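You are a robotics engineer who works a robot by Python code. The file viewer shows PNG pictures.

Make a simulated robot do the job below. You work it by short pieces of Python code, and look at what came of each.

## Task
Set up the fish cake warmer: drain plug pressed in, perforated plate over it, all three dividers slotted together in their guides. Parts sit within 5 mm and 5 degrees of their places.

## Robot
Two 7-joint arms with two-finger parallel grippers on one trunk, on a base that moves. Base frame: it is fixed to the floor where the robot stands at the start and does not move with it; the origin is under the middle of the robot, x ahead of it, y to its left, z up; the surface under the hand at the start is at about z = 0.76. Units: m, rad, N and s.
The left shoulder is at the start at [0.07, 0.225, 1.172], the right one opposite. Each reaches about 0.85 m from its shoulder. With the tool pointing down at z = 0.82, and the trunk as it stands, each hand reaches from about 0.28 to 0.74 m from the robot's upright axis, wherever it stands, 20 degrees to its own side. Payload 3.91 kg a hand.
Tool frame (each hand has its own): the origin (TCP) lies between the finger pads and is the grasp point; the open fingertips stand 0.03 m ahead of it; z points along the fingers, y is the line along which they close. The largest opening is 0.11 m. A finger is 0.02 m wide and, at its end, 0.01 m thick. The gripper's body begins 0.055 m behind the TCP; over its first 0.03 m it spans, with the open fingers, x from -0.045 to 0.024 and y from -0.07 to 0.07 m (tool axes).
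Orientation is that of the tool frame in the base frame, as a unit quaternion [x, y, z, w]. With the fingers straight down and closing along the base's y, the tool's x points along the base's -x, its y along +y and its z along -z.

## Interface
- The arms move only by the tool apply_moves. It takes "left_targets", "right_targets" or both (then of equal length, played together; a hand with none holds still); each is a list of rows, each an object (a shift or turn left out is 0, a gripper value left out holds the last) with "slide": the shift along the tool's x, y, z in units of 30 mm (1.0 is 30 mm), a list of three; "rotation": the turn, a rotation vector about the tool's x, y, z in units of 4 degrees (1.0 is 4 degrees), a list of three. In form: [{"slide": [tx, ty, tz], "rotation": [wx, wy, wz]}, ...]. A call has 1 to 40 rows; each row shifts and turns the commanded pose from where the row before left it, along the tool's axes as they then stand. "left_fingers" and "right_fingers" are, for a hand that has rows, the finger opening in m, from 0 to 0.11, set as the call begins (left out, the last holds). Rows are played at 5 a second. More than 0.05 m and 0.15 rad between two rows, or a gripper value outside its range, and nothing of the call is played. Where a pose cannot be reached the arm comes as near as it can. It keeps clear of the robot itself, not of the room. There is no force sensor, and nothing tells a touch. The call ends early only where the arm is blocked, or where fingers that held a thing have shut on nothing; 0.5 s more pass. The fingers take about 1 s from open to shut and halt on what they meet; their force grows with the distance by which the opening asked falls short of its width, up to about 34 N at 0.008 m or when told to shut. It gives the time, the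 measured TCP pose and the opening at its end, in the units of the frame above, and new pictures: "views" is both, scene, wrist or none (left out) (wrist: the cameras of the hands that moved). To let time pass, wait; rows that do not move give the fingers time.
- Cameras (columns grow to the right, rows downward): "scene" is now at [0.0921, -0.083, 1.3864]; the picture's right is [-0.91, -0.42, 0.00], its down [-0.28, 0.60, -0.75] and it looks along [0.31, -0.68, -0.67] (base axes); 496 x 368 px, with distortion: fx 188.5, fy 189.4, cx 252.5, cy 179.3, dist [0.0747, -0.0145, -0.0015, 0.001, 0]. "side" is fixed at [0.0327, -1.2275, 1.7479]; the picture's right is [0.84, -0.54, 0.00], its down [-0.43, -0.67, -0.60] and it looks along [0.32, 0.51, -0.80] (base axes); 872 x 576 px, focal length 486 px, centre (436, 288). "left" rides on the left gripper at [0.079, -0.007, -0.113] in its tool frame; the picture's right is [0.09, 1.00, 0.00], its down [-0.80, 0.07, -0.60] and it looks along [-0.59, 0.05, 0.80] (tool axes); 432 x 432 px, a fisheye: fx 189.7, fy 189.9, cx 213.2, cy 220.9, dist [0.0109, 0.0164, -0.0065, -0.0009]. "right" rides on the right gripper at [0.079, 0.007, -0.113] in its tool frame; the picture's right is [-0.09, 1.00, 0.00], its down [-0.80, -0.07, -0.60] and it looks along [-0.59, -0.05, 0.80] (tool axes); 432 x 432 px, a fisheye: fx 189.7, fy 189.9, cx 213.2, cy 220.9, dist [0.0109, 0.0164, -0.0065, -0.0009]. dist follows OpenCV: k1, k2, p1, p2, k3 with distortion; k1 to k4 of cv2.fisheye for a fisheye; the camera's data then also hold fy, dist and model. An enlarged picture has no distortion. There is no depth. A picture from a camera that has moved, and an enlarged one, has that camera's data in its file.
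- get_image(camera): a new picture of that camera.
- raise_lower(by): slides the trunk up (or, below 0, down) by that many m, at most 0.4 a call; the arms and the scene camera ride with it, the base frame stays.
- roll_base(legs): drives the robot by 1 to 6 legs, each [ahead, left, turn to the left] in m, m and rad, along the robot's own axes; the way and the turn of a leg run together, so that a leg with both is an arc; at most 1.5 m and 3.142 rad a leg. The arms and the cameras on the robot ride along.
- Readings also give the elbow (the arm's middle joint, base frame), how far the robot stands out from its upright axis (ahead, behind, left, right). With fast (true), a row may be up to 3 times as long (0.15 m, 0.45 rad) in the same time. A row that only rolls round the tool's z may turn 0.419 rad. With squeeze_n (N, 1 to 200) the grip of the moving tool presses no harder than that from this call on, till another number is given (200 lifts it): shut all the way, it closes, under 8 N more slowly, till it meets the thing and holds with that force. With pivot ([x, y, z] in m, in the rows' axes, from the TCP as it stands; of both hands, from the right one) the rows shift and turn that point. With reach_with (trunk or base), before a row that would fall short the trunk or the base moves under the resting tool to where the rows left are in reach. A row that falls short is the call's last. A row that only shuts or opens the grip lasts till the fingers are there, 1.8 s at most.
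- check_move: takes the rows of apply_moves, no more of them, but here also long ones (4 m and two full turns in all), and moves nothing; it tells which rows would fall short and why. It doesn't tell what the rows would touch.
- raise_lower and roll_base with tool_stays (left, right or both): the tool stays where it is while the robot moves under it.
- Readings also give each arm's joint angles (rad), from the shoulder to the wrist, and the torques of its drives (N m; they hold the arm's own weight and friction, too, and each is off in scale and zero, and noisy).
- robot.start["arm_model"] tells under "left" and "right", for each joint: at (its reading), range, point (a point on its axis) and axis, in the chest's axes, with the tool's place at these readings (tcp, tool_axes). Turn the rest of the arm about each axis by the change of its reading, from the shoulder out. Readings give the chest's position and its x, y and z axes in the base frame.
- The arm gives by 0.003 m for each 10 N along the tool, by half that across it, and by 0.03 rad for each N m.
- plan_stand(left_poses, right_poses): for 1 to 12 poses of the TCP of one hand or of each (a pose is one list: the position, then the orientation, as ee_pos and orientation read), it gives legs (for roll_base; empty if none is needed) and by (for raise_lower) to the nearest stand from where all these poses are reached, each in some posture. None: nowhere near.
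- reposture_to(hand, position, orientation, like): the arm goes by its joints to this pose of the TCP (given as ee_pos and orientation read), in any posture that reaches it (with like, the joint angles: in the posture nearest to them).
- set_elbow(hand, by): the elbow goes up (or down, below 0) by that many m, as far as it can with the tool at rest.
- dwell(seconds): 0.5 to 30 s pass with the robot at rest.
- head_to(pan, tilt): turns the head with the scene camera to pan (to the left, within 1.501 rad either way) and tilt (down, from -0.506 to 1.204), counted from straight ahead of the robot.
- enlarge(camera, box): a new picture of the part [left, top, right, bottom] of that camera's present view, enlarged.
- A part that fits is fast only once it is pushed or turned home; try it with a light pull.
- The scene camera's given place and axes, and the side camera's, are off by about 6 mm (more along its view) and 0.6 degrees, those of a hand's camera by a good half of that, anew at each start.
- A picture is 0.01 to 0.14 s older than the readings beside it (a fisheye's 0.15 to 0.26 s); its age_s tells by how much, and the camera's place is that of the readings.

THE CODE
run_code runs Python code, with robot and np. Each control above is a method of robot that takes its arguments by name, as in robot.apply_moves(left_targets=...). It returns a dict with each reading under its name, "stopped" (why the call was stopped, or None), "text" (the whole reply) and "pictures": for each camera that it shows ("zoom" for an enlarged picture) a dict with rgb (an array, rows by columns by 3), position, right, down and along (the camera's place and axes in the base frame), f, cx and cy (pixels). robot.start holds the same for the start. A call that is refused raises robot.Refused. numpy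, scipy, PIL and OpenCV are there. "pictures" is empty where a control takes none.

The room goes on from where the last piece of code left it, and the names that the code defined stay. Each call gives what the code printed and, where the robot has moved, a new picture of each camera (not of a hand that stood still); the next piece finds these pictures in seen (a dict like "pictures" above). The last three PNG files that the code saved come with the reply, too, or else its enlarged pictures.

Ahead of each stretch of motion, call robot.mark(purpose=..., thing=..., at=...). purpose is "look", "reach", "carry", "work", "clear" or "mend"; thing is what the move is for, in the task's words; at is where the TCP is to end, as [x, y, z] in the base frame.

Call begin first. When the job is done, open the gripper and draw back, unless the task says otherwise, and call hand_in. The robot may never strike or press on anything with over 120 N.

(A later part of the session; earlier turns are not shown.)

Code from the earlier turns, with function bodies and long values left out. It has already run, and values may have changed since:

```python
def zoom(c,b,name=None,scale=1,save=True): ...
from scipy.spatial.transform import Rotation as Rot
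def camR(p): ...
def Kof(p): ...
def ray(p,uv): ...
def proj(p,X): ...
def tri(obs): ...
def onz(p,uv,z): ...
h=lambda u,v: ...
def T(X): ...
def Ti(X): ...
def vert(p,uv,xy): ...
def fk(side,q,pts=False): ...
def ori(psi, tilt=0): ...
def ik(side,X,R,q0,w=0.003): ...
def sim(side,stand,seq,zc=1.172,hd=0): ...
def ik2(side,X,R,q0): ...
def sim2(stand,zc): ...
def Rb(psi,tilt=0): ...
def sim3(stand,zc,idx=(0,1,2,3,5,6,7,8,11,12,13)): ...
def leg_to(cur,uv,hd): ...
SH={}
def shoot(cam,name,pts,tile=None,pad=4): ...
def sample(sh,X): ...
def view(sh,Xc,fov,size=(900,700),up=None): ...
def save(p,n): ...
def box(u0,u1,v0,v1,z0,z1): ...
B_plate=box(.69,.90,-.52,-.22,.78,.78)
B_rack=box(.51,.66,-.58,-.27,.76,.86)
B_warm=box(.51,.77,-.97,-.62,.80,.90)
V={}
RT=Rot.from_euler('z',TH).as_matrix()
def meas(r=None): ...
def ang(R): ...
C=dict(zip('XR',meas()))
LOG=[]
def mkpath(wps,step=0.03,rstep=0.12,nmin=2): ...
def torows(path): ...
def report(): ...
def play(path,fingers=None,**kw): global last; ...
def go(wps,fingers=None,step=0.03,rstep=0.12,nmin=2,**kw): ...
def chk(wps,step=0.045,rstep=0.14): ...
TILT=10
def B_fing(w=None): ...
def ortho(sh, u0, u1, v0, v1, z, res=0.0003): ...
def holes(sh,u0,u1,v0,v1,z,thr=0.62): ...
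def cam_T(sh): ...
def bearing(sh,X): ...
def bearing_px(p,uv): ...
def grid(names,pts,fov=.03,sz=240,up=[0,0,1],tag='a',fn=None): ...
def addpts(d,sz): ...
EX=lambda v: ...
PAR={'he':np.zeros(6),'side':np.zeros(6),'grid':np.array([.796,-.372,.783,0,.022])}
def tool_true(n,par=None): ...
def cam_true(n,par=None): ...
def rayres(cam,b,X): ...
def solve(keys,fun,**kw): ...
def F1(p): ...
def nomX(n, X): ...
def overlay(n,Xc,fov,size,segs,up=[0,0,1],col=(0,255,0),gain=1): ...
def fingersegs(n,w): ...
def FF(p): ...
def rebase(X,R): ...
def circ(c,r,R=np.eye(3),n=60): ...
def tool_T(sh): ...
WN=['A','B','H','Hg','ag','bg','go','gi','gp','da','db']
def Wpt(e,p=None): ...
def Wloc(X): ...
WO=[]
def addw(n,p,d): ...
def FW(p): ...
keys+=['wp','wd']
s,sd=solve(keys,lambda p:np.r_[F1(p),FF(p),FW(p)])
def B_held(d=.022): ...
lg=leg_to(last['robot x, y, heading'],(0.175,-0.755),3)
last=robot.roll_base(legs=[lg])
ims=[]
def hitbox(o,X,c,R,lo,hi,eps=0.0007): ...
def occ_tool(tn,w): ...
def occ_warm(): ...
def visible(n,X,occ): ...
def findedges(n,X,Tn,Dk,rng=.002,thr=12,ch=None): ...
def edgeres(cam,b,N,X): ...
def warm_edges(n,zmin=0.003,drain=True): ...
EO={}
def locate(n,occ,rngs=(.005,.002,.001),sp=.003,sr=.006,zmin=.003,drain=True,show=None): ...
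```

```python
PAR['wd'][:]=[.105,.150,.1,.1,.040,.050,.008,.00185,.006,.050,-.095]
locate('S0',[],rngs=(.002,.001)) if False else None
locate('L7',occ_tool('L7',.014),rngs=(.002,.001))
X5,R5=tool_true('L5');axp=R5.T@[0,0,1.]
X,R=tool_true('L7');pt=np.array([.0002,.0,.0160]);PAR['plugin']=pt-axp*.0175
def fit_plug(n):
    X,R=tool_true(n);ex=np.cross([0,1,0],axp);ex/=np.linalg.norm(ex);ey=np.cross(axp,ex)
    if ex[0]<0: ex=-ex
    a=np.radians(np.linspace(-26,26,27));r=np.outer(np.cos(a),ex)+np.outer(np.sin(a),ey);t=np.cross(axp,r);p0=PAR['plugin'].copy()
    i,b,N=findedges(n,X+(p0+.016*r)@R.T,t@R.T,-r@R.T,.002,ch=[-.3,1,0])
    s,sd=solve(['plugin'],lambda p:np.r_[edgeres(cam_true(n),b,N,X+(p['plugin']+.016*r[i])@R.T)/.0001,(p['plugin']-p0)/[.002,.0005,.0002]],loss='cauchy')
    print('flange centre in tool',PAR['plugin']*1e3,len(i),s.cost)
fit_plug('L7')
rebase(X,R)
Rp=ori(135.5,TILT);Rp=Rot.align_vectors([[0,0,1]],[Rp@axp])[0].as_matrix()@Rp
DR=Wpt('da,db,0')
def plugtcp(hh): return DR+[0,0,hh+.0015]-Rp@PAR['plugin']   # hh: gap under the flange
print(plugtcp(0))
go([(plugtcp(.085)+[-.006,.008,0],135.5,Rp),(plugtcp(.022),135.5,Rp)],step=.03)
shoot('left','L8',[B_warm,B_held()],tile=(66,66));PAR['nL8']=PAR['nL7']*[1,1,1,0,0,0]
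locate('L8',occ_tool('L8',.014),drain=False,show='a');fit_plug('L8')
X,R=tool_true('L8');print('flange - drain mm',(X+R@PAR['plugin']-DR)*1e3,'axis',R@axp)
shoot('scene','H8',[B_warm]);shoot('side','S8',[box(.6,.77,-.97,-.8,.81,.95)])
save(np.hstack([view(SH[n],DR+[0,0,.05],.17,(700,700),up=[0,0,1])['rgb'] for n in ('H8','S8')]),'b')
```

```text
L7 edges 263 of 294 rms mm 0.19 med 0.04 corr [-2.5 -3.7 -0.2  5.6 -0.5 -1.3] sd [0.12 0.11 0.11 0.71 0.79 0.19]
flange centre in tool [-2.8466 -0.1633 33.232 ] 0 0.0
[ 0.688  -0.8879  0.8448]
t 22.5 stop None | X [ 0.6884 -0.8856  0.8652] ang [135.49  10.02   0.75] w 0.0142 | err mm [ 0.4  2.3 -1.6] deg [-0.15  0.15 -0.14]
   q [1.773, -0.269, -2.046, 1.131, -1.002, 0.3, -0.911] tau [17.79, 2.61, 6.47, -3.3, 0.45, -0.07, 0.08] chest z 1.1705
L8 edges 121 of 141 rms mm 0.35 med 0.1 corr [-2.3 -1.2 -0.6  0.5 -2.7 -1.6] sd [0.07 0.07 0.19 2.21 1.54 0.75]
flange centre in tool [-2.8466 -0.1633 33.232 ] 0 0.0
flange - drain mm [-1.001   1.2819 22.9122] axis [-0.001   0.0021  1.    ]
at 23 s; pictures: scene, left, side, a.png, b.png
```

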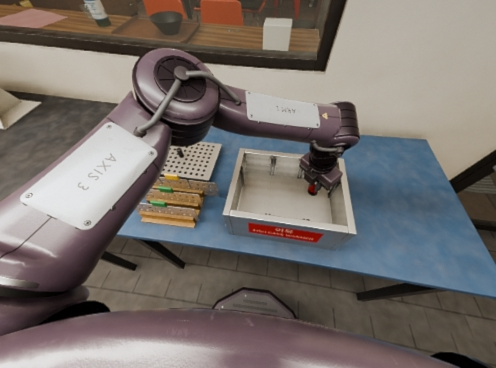

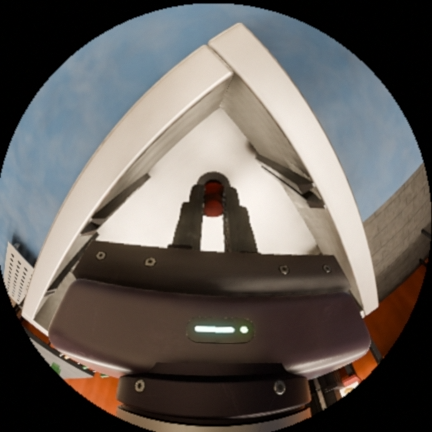

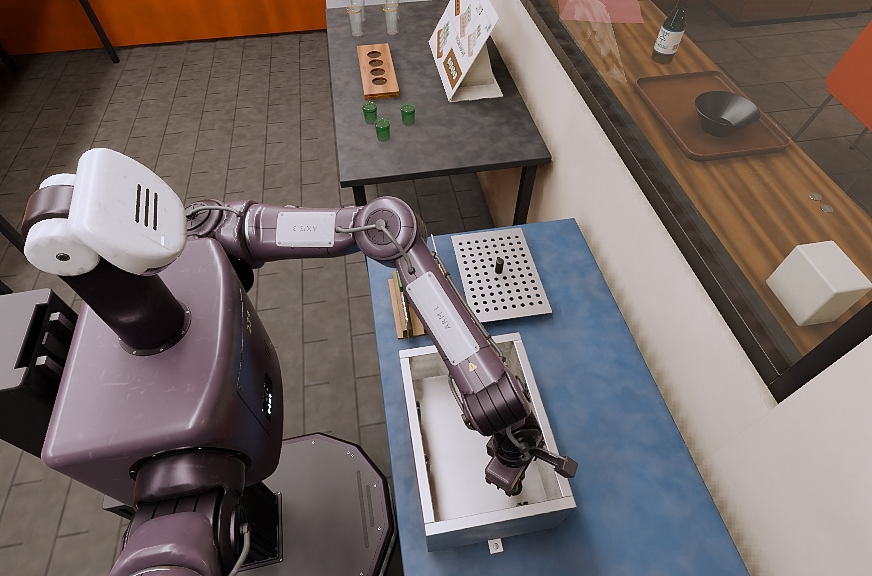

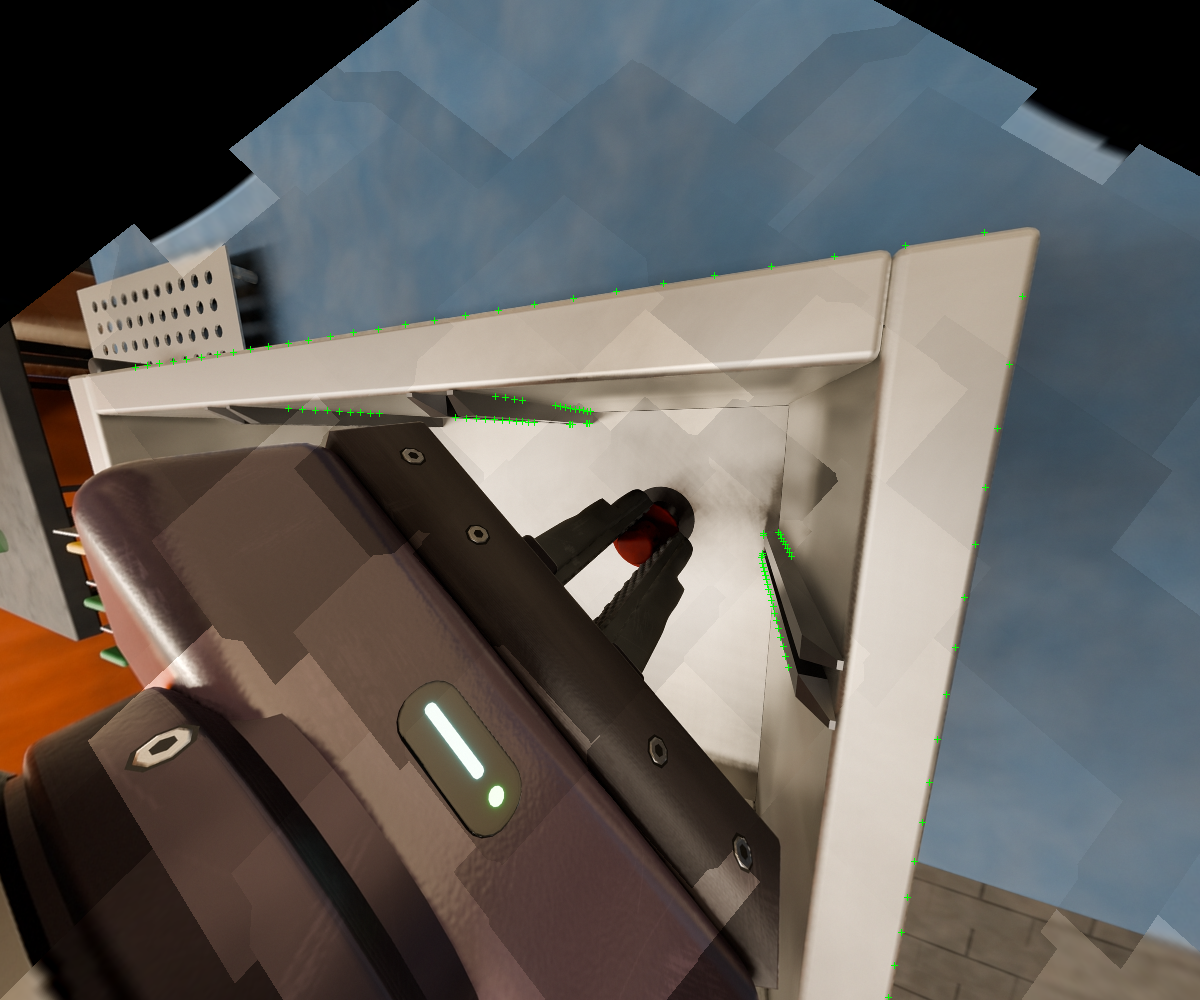

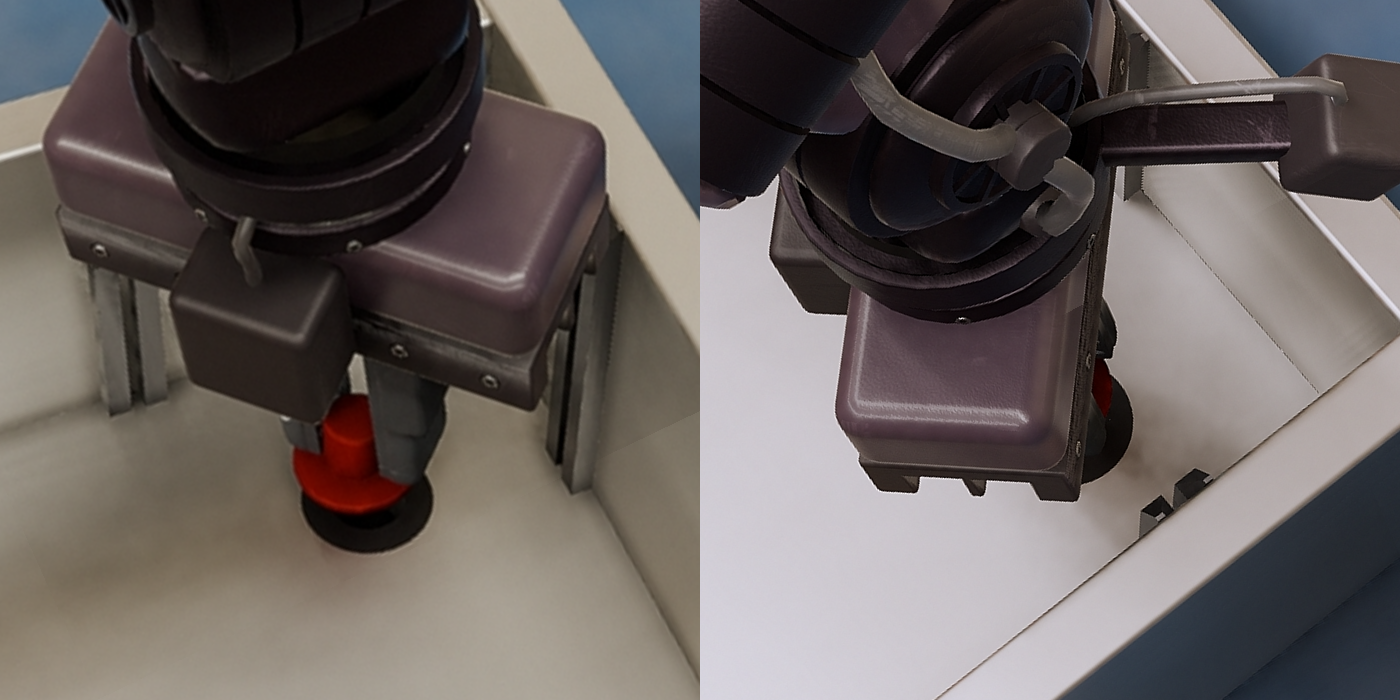

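```python
PAR['nH8']=PAR['nH7'].copy();locate('H8',occ_tool('L8',.014),sp=.01,sr=.02,drain=False)
def plugsegs(tn):
    X,R=tool_true(tn);c=X+R@PAR['plugin'];ax=R@axp
    return [circ(c,.016),circ(c+ax*.0175,.008)],c
ims=[]
for n,tn in [('L5','L5'),('L7','L7'),('L8','L8'),('H7','L7'),('H8','L8'),('S7','L7')]:
    sg,c=plugsegs(tn);V['h'+n]=overlay(n,c,.06,(460,460),sg+([circ(DR,.017)] if tn=='L8' else []),gain=1.6);ims.append(V['h'+n]['ov'])
save(np.vstack([np.hstack(ims[i:i+3]) for i in (0,3)]),'a')
```

```text
H8 edges 114 of 177 rms mm 0.08 med 0.05 corr [10.4 -0.8  2.4 -1.9  4.7  8.2] sd [0.72 0.53 0.41 0.86 1.19 0.45]
at 23 s; pictures: a.png
```

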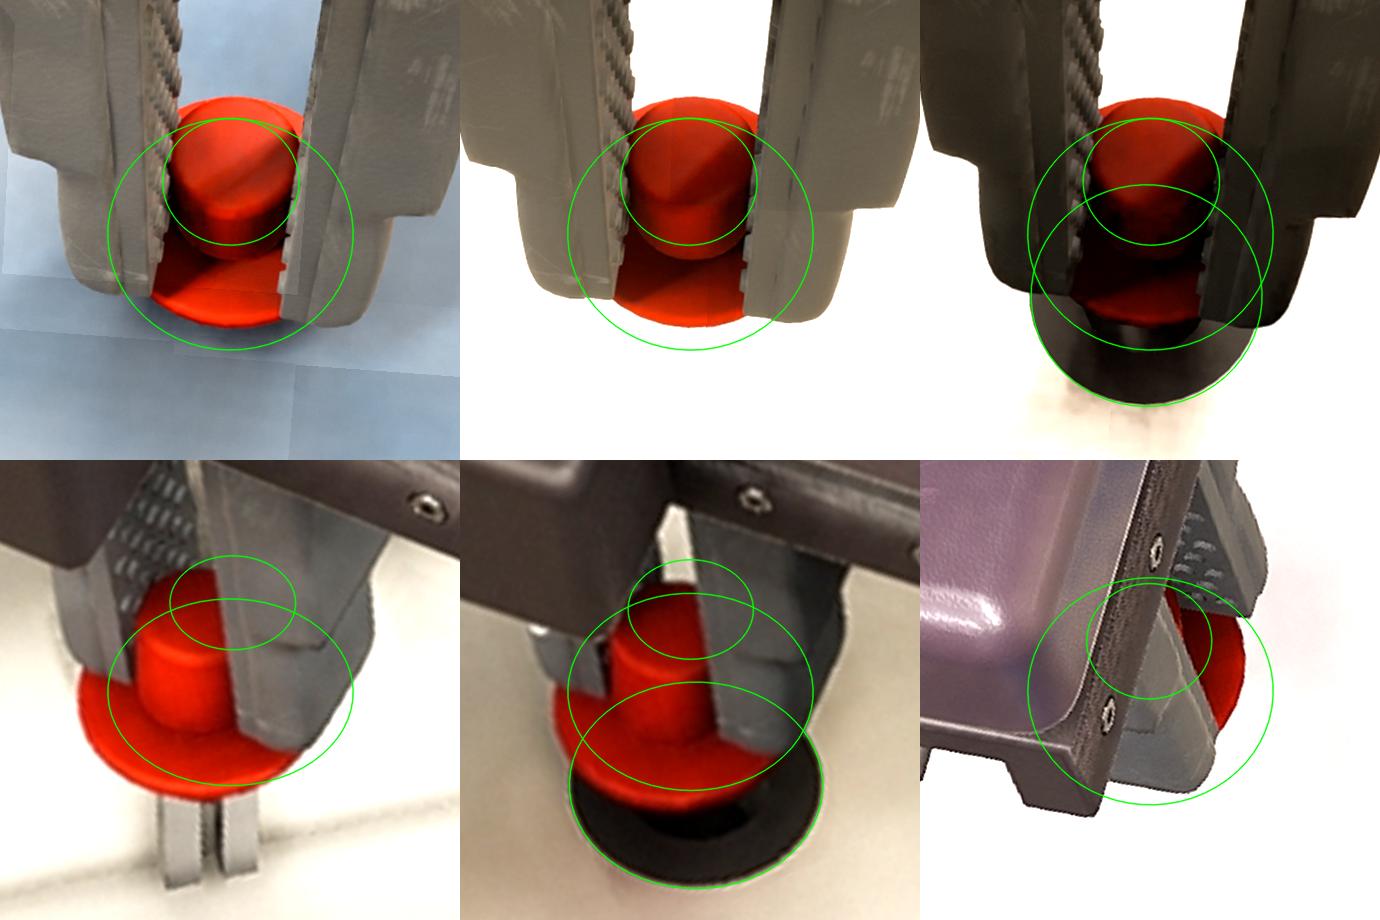

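```python
PAR['plugin']=PAR['plugin']+[-.003,0,0];fit_plug('L7')
X,R=tool_true('L8');print('flange - drain mm',(X+R@PAR['plugin']-DR)*1e3)
def tri_true(obs):
    A=np.zeros((3,3));b=np.zeros(3);rs=[]
    for n,p,uv in obs:
        o,Rc=cam_true(n);d=Rc@bearing_px(p,uv);M=np.eye(3)-np.outer(d,d);A+=M;b+=M@o;rs.append((o,M))
    X=np.linalg.solve(A,b);return X,np.array([np.linalg.norm(M@(X-o)) for o,M in rs])
# flange in the head picture
c=X+R@PAR['plugin'];PAR['tmp']=c.copy();a=np.radians(np.linspace(65,195,40));r=np.c_[np.cos(a),np.sin(a),0*a]
i,b,N=findedges('H8',c+.016*r,np.cross([0,0,1],r),-r,.003,ch=[-1,1,0])
o=cam_true('L8')[0];dd=(c-o)/np.linalg.norm(c-o)
s,sd=solve(['tmp'],lambda p:np.r_[edgeres(cam_true('H8'),b,N,p['tmp']+.016*r[i])/.001,np.cross(dd,p['tmp']-o)/.0002]);print(len(i),(PAR['tmp']-DR)*1e3,s.cost)
ims=[]
for n,tn in [('L8','L8'),('H8','L8'),('S7','L7')]:
    sg,c=plugsegs(tn);V['h'+n]=overlay(n,c,.06,(460,460),sg+([circ(DR,.017)] if tn=='L8' else []),gain=1.6);ims.append(V['h'+n]['ov'])
save(np.hstack(ims),'a')
Xs=plugtcp(0)
print('housing corners in warmer frame',[(Wloc(Xs+Rp@[.024,y,-.055])*1e3).round(0) for y in (-.056,.056)])
```

```text
flange centre in tool [-5.9169 -0.1943 33.2249] 27 0.8226834339931174
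flange - drain mm [-3.1294  3.4295 22.3777]
40 [-2.9954  3.6387 22.4738] 3.190638880454825
housing corners in warmer frame [array([100., -65.,  93.]), array([  21., -144.,   94.])]
at 23 s; pictures: a.png
```

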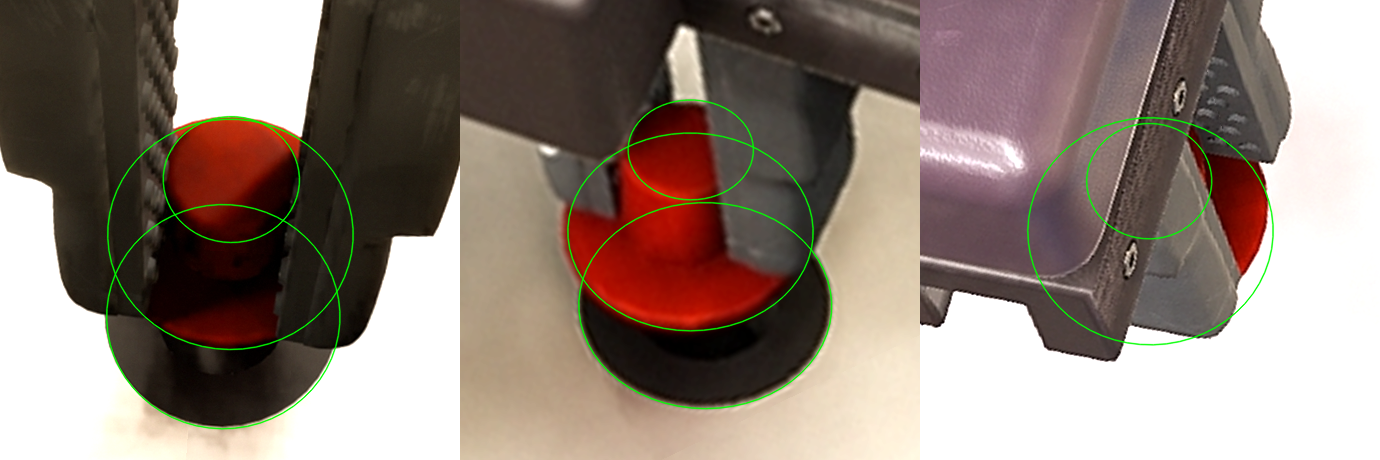

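```python
def plugstate(n,prev):
    shoot('left',n,[B_warm,B_held()],tile=(66,66));PAR['n'+n]=PAR['n'+prev]*[1,1,1,0,0,0]
    locate(n,occ_tool(n,.014),drain=False)
    X,R=tool_true(n);print('flange - drain mm',(X+R@PAR['plugin']-DR)*1e3,'axis',R@axp,'cmd-true',(C['X']-X)*1e3)
    hn='H'+n[1:];shoot('scene',hn,[B_warm]);PAR['n'+hn]=PAR['nH8'].copy();locate(hn,occ_tool(n,.014),sp=.01,sr=.02,drain=False)
    ims=[]
    for m in (n,hn):
        sg,c=plugsegs(n);V['h'+m]=overlay(m,c,.06,(600,600),sg+[circ(DR,.017)],gain=1.6);ims.append(V['h'+m]['ov'])
    save(np.hstack(ims),'p'+n)
rebase(*tool_true('L8'));Rp=C['R']
go([(plugtcp(.0115),C['psi'],Rp)],nmin=3)
plugstate('L9','L8')
```

```text
t 23.4 stop None | X [ 0.6928 -0.8886  0.8567] ang [135.49  10.02   0.75] w 0.0142 | err mm [ 2.7  1.3 -0.2] deg [-0.02  0.2   0.14]
   q [1.751, -0.293, -2.065, 1.084, -0.991, 0.307, -0.925] tau [17.25, 2.56, 6.06, -3.36, 0.46, -0.17, 0.11] chest z 1.1705
L9 edges 108 of 133 rms mm 0.36 med 0.11 corr [-2.4  0.2  2.4  0.8 -2.5 -0.9] sd [0.07 0.08 0.2  2.54 1.45 0.82]
flange - drain mm [-0.2807  1.5459 15.9548] axis [-0.0002  0.0009  1.    ] cmd-true [ 0.2535 -1.5048 -2.9549]
H9 edges 112 of 177 rms mm 0.07 med 0.05 corr [10.1 -0.7  2.3 -2.   4.4  8.2] sd [0.71 0.53 0.42 0.86 1.21 0.46]
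at 23 s; pictures: scene, left, side, pL9.png
```

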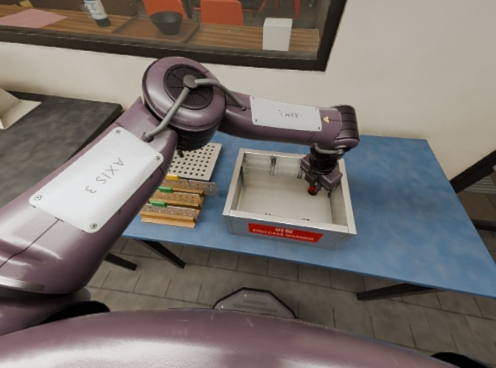

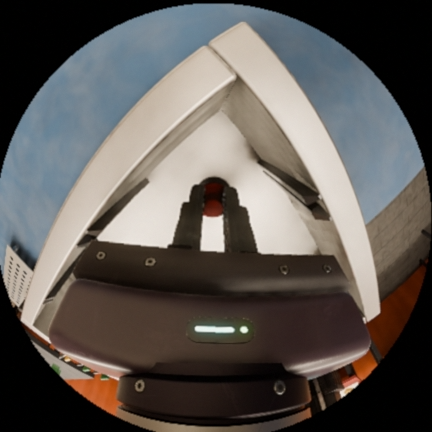

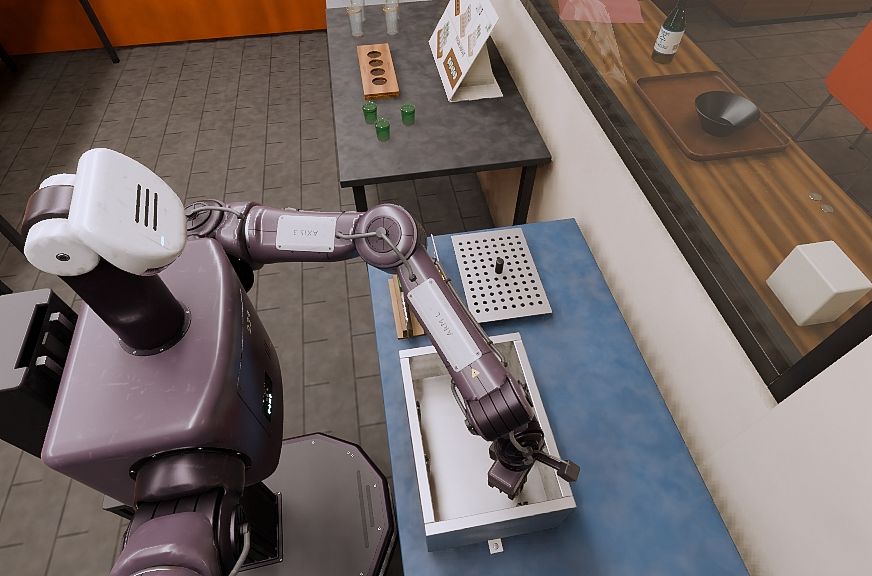

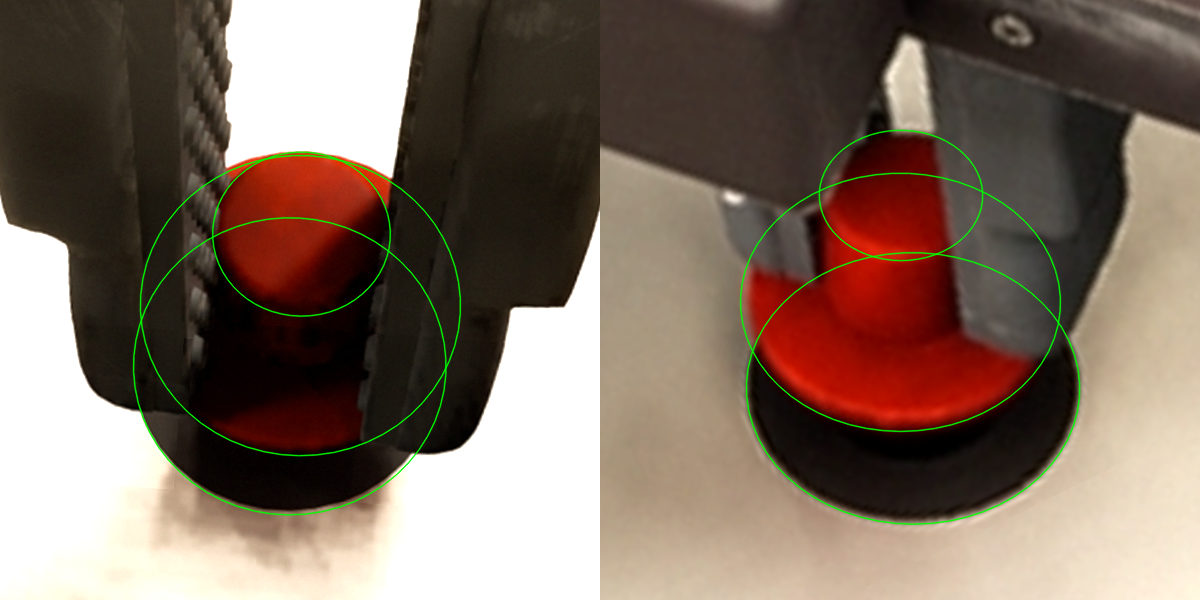

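```python
rebase(*tool_true('L9'));Rp=C['R']
robot.mark(purpose='work',thing='drain plug',at=Ti(plugtcp(0)).tolist())
go([(plugtcp(.0115),C['psi'],Rp),(plugtcp(.003),C['psi'],Rp)],step=.003)
plugstate('L10','L9')
```

```text
t 24.6 stop None | X [ 0.6916 -0.8897  0.8538] ang [135.51   9.99   0.92] w 0.0142 | err mm [1.5 0.3 5.4] deg [-0.19  0.29  0.13]
   q [1.737, -0.309, -2.073, 1.056, -0.988, 0.314, -0.932] tau [12.34, 1.15, 2.57, -2.87, 0.8, -0.79, -0.01] chest z 1.1716
L10 edges 120 of 132 rms mm 0.41 med 0.17 corr [-1.5 -1.8  0.3  4.5 -6.  -3. ] sd [0.08 0.12 0.26 3.04 1.49 0.88]
flange - drain mm [ 0.9742 -0.8672 10.6562] axis [-0.0019 -0.0029  1.    ] cmd-true [-0.9155  0.9952 -6.1565]
H10 edges 120 of 177 rms mm 0.15 med 0.05 corr [10.5 -0.7  2.4 -1.8  4.8  7.9] sd [0.81 0.53 0.44 0.87 1.33 0.45]
at 25 s; pictures: scene, left, side, pL10.png
```

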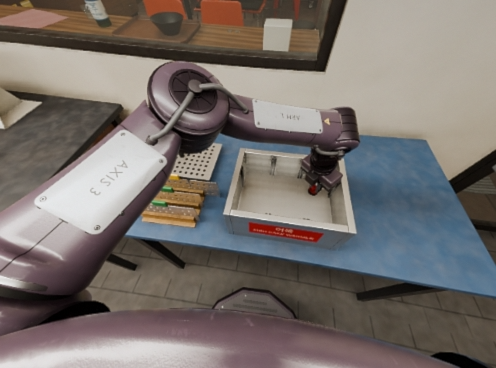

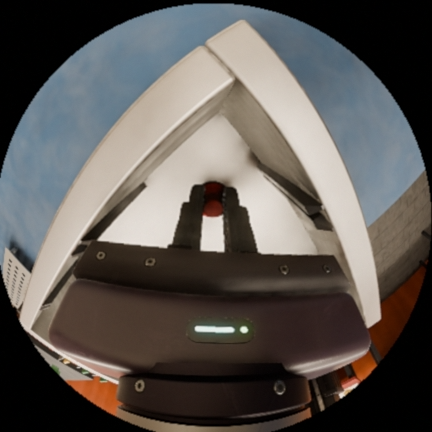

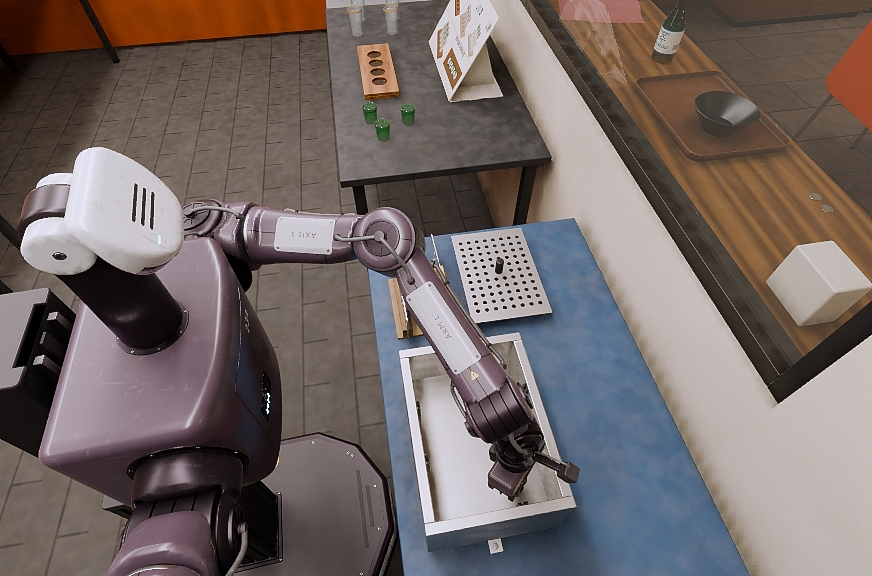

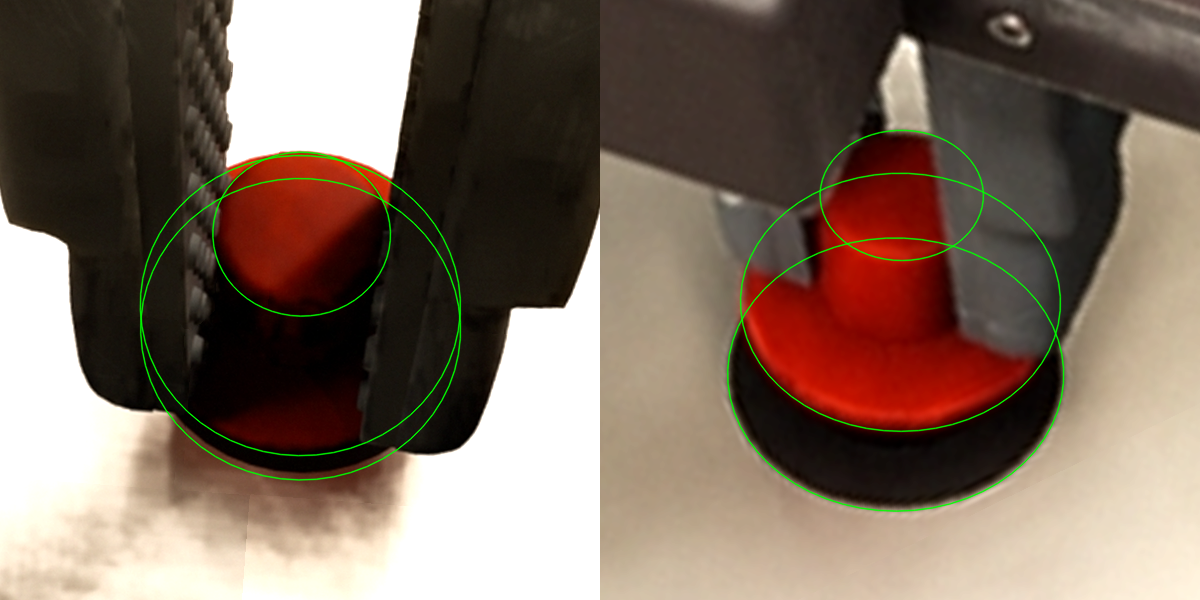

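```python
def wrench(l1,l0,pt=(0,0,0)):
    q=np.array(l1['left_joint angles']);x,r=fk('left',q);J=np.zeros((6,7));Rc=RT.T@np.array(l1['chest axes']).T
    for i in range(7):
        dq=q.copy();dq[i]+=1e-5;x2,r2=fk('left',dq);J[:3,i]=Rc@(x2+r2@pt-x-r@pt)/1e-5;J[3:,i]=Rc@Rot.from_matrix(r2@r.T).as_rotvec()/1e-5
    dt=np.array(l1['left_joint torques'])-(np.array(l0['left_joint torques']) if isinstance(l0,dict) else l0);w=1/np.array([.5,.5,.4,.3,.12,.12,.08])
    W6=np.linalg.lstsq(J.T*w[:,None],-dt*w,rcond=None)[0];F,res=np.linalg.lstsq(J[:3].T*w[:,None],-dt*w,rcond=None)[:2]
    print('wrench on tool',W6.round(2),'| force only',F.round(1),'chi2',res.round(1));return F
tau0=(np.array(LOG[-2][1]['left_joint torques'])+LOG[-3][1]['left_joint torques'])/2
for pt in [PAR['plugin']-axp*.011,(.024,.056,-.055),(.024,-.056,-.055)]: wrench(last,tau0,np.array(pt))
ims=[]
for n in ['L7','S0','H7']: ims.append(overlay(n,DR,.045,(460,460),[circ(DR,.0095)[::4,None][k] for k in range(15)],gain=2.2)['ov'])
for n,tn in [('R7','L7'),('R6','L6')]:
    sg,c=plugsegs(tn);V['k'+n]=overlay(n,c,.045,(460,460),[],gain=1.8);ims.append(V['k'+n]['ov']);d=c-cam_true(n)[0];print('elev',np.degrees(np.arcsin(-d[2]/np.linalg.norm(d))))
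ims.append(overlay('L10',DR,.045,(460,460),[circ(DR,.0095)[::4,None][k] for k in range(15)],gain=3)['ov'])
save(np.vstack([np.hstack(ims[i:i+3]) for i in (0,3)]),'a')
for n in ['L7','L8','L10']:
    Lp,b,N=EO[n];e=edgeres(cam_true(n),b,N,Wpt(Lp))*1e3;print(n,'rim',e[Lp[:,2]>.095].round(1))
```

```text
wrench on tool [-7.93  7.26 17.21 -1.49 -0.79  0.04] | force only [-4.6  2.7 16.3] chi2 [6.9]
wrench on tool [-7.93  7.26 17.21  0.1  -0.46  0.64] | force only [-4.1  6.4 14.9] chi2 [29.7]
wrench on tool [-7.93  7.26 17.21 -1.28  0.88 -0.57] | force only [-8.4  2.1 14.4] chi2 [67.]
elev 34.81207467438368
elev 34.26783093213163
L7 rim [-0.   0.  -0.  -0.1 -0.1 -0.1 -0.1 -0.  -0.  -0.  -0.  -0.  -0.  -0.  -0.  -0.  -0.  -0.  -0.  -0.  -0.  -0.  -0.  -0.1 -0.1 -0.1 -0.1 -0.1 -0.1
 -0.1 -0.2 -0.2  0.1 -0.  -0.1 -0.   0.1  0.   0.  -0.1 -0.4 -0.1 -0.5 -0.5 -0.   0.4  0.5  0.5  0.4  0.4  0.5  0.5  0.4  0.4  0.5  0.4  0.4  0.5
  0.5  0.5  0.5  0.5  0.5  0.6  0.5  0.5  0.5  0.4  0.4]
L8 rim [ 0.1  0.3  0.1  0.1  0.1  0.1  0.1  0.1  0.   0.  -0.  -0.1 -0.1 -0.1 -0.1 -0.1 -0.1 -0.2 -0.2 -0.2  1.   1.   1.   0.9 -0.3  0.9 -0.2 -0.4 -0.1
 -0.1 -0.1 -0.1 -0.1 -0.2 -0.  -0.  -0.   0.  -0.1 -0.1  0.3  0.2  0.2  0.2  0.2  0.2  0.2  0.2  0.1  0.1  0.  -0.1]
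L10 rim [ 0.2  0.3  0.2  0.1  0.1  0.  -0.  -0.1 -0.1 -0.1 -0.2 -0.3 -0.3 -0.4 -0.4 -0.5 -0.6 -0.8  0.4  0.5  0.3  0.3  0.3  0.1  0.   0.   0.  -0.1 -0.1
 -0.1 -0.1 -0.1 -0.1 -0.1 -0.1 -0.  -0.1 -0.1  0.   0.2  0.1  0.1  0.2  0.2  0.1  0.1  0.  -0.1]
at 25 s; pictures: a.png
```

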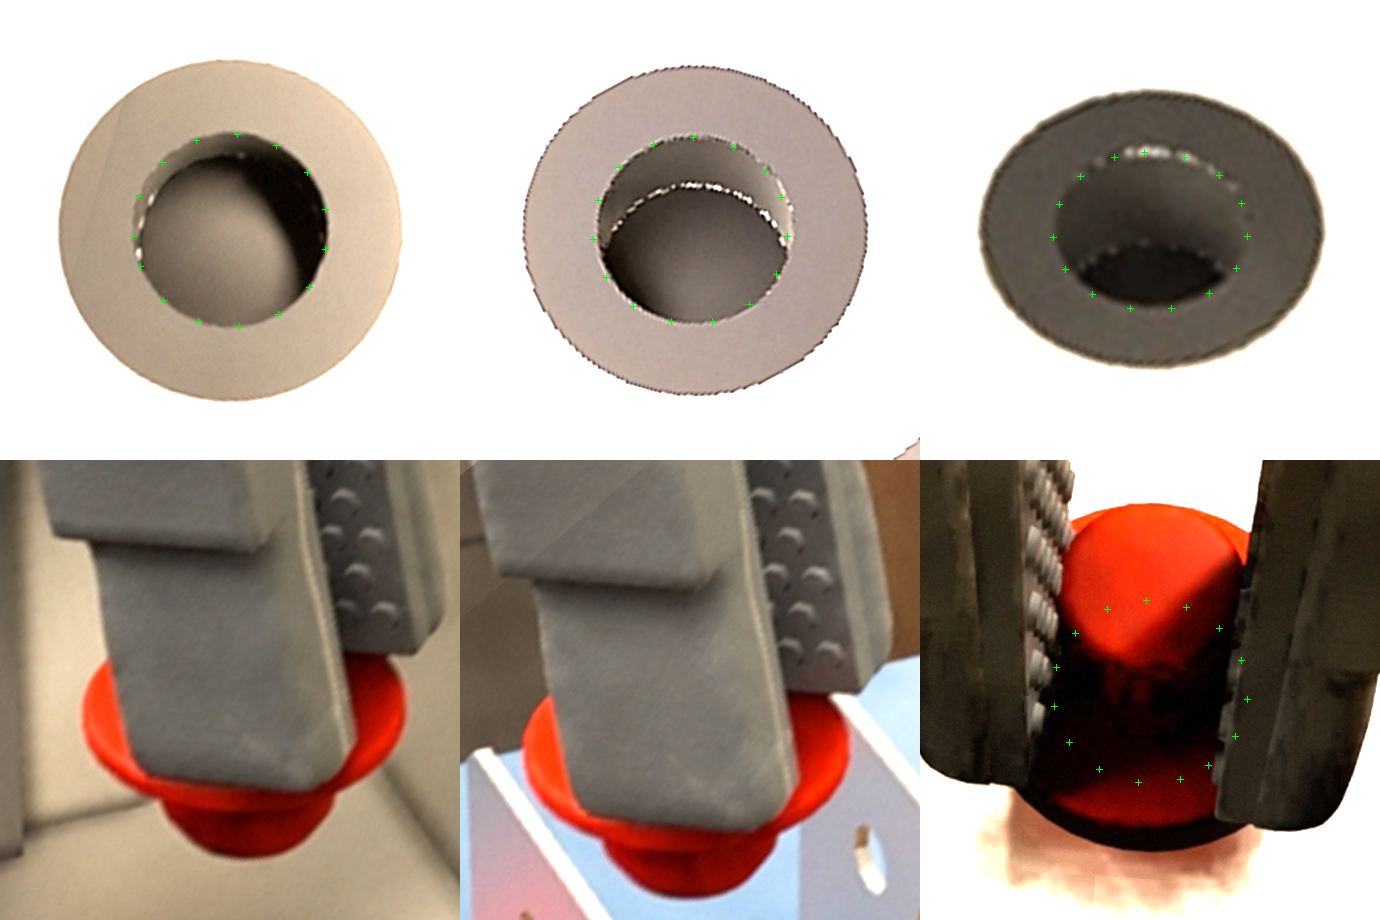

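```python
c0=C['X'].copy()
go([(c0+[-.0016,.0013,.002],C['psi'],C['R']),(c0+[-.0016,.0013,-.001],C['psi'],C['R'])],step=.0015)
plugstate('L11','L10');wrench(last,tau0,PAR['plugin']-axp*.011)
```

```text
t 25.8 stop None | X [ 0.6921 -0.8898  0.8468] ang [135.49   9.96   0.66] w 0.0142 | err mm [ 3.6 -1.1 -0.6] deg [0.02 0.14 0.15]
   q [1.728, -0.305, -2.079, 1.065, -0.983, 0.3, -0.929] tau [17.47, 1.49, 6.51, -3.59, 0.79, -0.37, 0.02] chest z 1.1712
L11 edges 117 of 130 rms mm 0.43 med 0.15 corr [-0.8 -1.5  1.6  4.6 -4.5 -0.7] sd [0.08 0.09 0.19 2.64 1.39 0.77]
flange - drain mm [ 0.3419 -0.147   4.2195] axis [-0.0007 -0.0056  1.    ] cmd-true [-1.9237  1.6673 -0.7194]
H11 edges 102 of 169 rms mm 0.09 med 0.06 corr [10.1 -0.7  2.4 -1.9  4.3  8.1] sd [0.97 0.65 0.49 1.08 1.56 0.51]
wrench on tool [-2.54  4.55  1.45 -1.09 -0.31 -0.  ] | force only [-1.   1.4  1.1] chi2 [4.8]
at 26 s; pictures: scene, left, side, pL11.png
```

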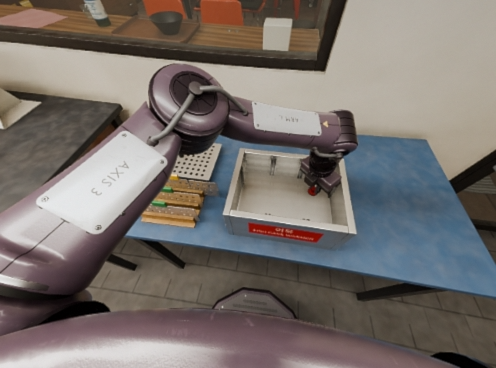

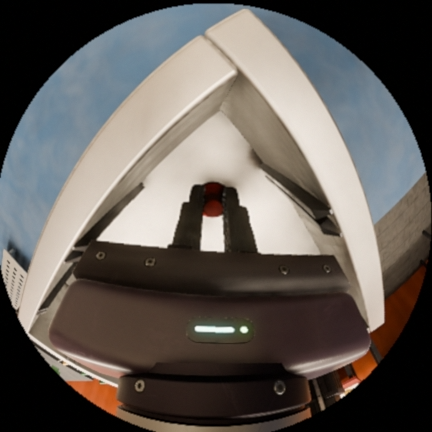

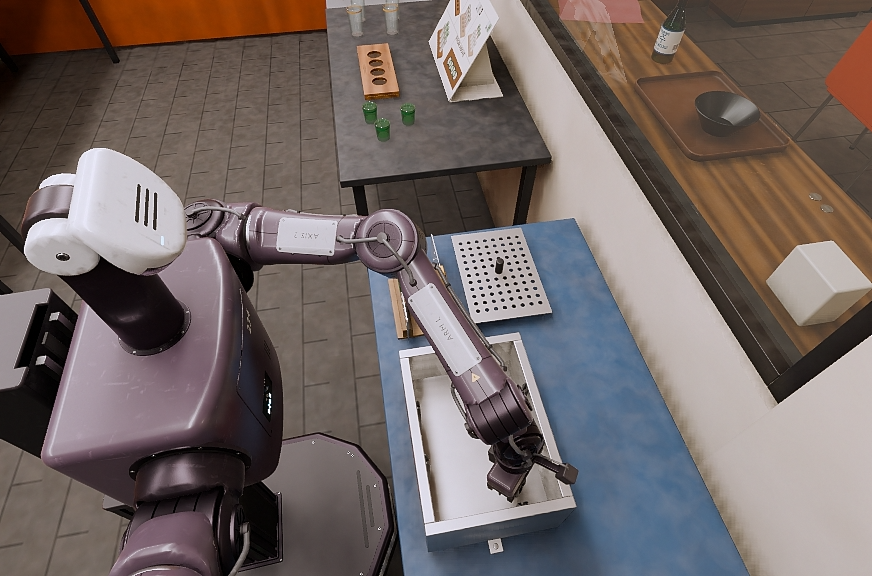

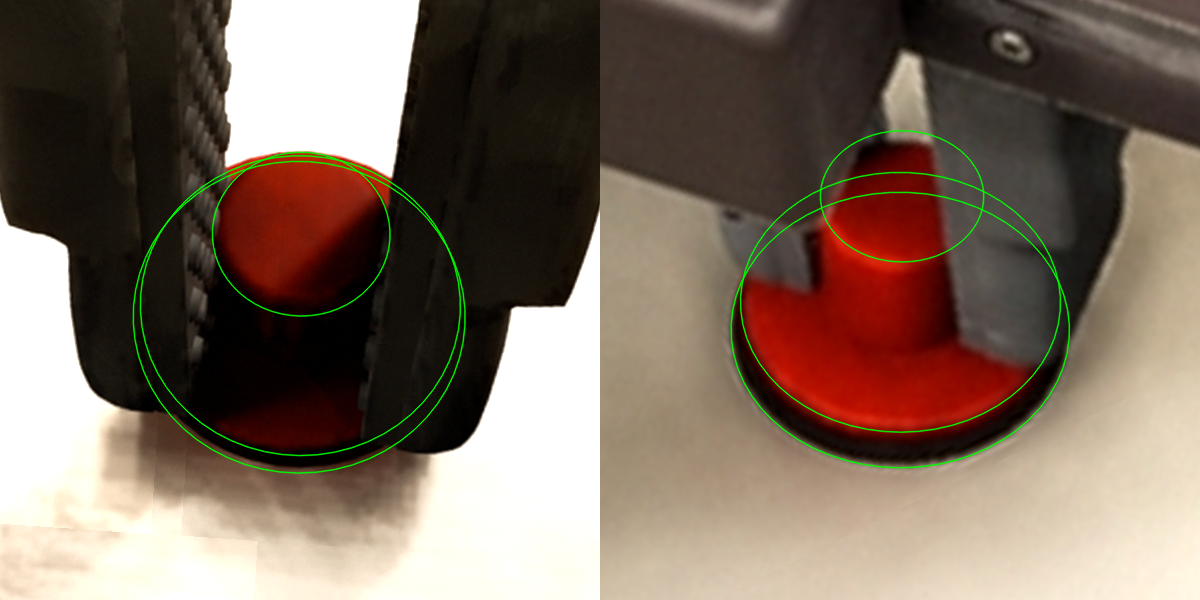

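```python
c1=C['X'].copy()
go([(c1+[0,0,-.013],C['psi'],C['R'])],step=.004)
plugstate('L12','L11');wrench(last,tau0,PAR['plugin']-axp*.005)
```

```text
t 27.1 stop None | X [ 0.6901 -0.8909  0.8437] ang [135.63   9.58   0.51] w 0.0142 | err mm [ 1.6 -2.1  9.3] deg [0.39 0.31 0.32]
   q [1.716, -0.321, -2.089, 1.035, -0.983, 0.309, -0.935] tau [6.73, 0.3, 0.07, -1.55, 1.0, -0.7, -0.01] chest z 1.1722
L12 edges 102 of 120 rms mm 0.46 med 0.1 corr [-1.7 -0.  -1.2  1.  -1.6 -0.3] sd [0.08 0.09 0.22 2.41 1.53 1.11]
flange - drain mm [-0.3088  0.3278  0.6629] axis [ 0.0002 -0.0049  1.    ] cmd-true [ -1.3043   1.169  -10.1627]
H12 edges 114 of 167 rms mm 0.13 med 0.06 corr [10.6 -0.5  2.4 -2.1  4.9  7.6] sd [0.91 0.6  0.49 0.99 1.5  0.49]
wrench on tool [-11.09  10.34  31.67  -1.73  -1.21   0.06] | force only [-6.2  4.9 30.1] chi2 [8.5]
at 27 s; pictures: scene, side, pL12.png
```

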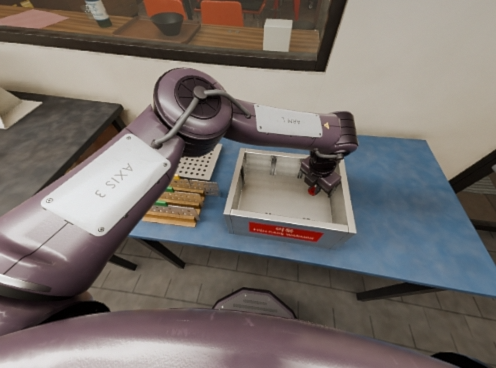

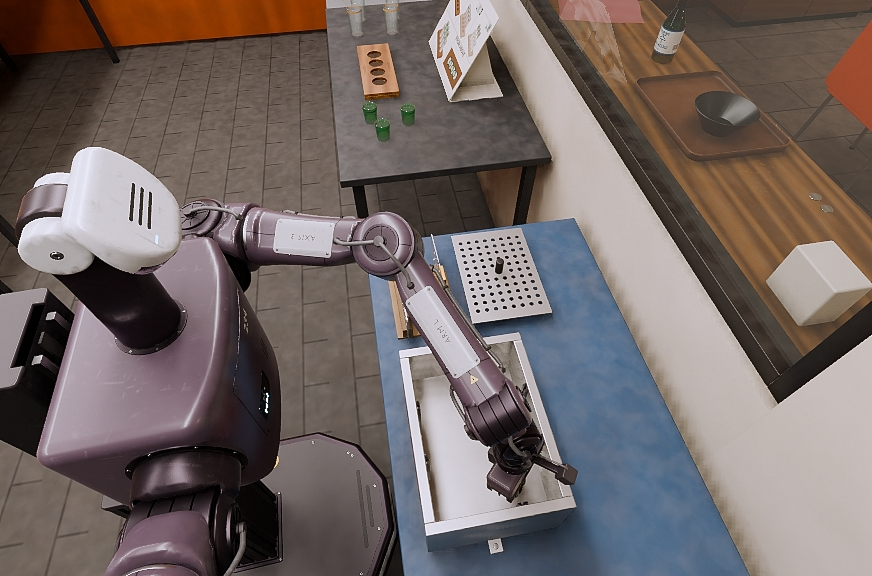

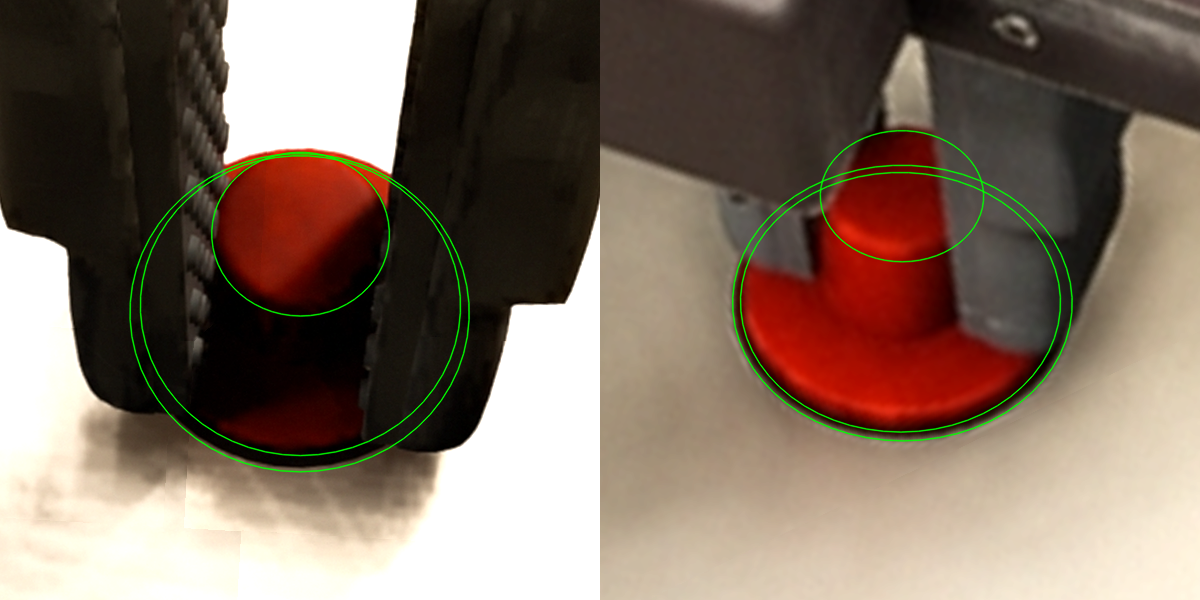

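```python
go([(c1+[0.0005,-0.0005,-.0007],C['psi'],C['R'])],step=.004)
plugstate('L13','L12');wrench(last,tau0,PAR['plugin']-axp*.005)
save(np.hstack([overlay(n,DR+[0,0,.005],.05,(460,460),[],gain=1.6)['ov'] for n in ('H11','H12','H13')]),'a')
```

```text
t 28.3 stop None | X [ 0.6902 -0.8909  0.8438] ang [135.47   9.58   0.5 ] w 0.0142 | err mm [ 1.2 -1.7 -2.9] deg [0.4  0.3  0.17]
   q [1.724, -0.312, -2.082, 1.056, -0.986, 0.3, -0.93] tau [19.88, 1.14, 7.53, -5.23, 1.88, -0.57, 0.06] chest z 1.1708
L13 edges 111 of 125 rms mm 0.43 med 0.21 corr [-2.3 -0.4  1.3 -6.4 -0.1 -5.6] sd [0.09 0.1  0.2  2.71 1.44 0.83]
flange - drain mm [-0.9761  0.7725  2.2062] axis [ 0.0041 -0.0001  1.    ] cmd-true [-0.2681  0.0624  0.5945]
H13 edges 99 of 164 rms mm 0.08 med 0.04 corr [10.2 -0.7  2.4 -1.9  4.5  7.9] sd [0.94 0.66 0.5  1.11 1.54 0.51]
wrench on tool [-8.06 10.08 -0.75 -1.82 -1.27  0.  ] | force only [-2.9  4.2 -2.5] chi2 [10.3]
at 28 s; pictures: scene, side, pL13.png, a.png
```

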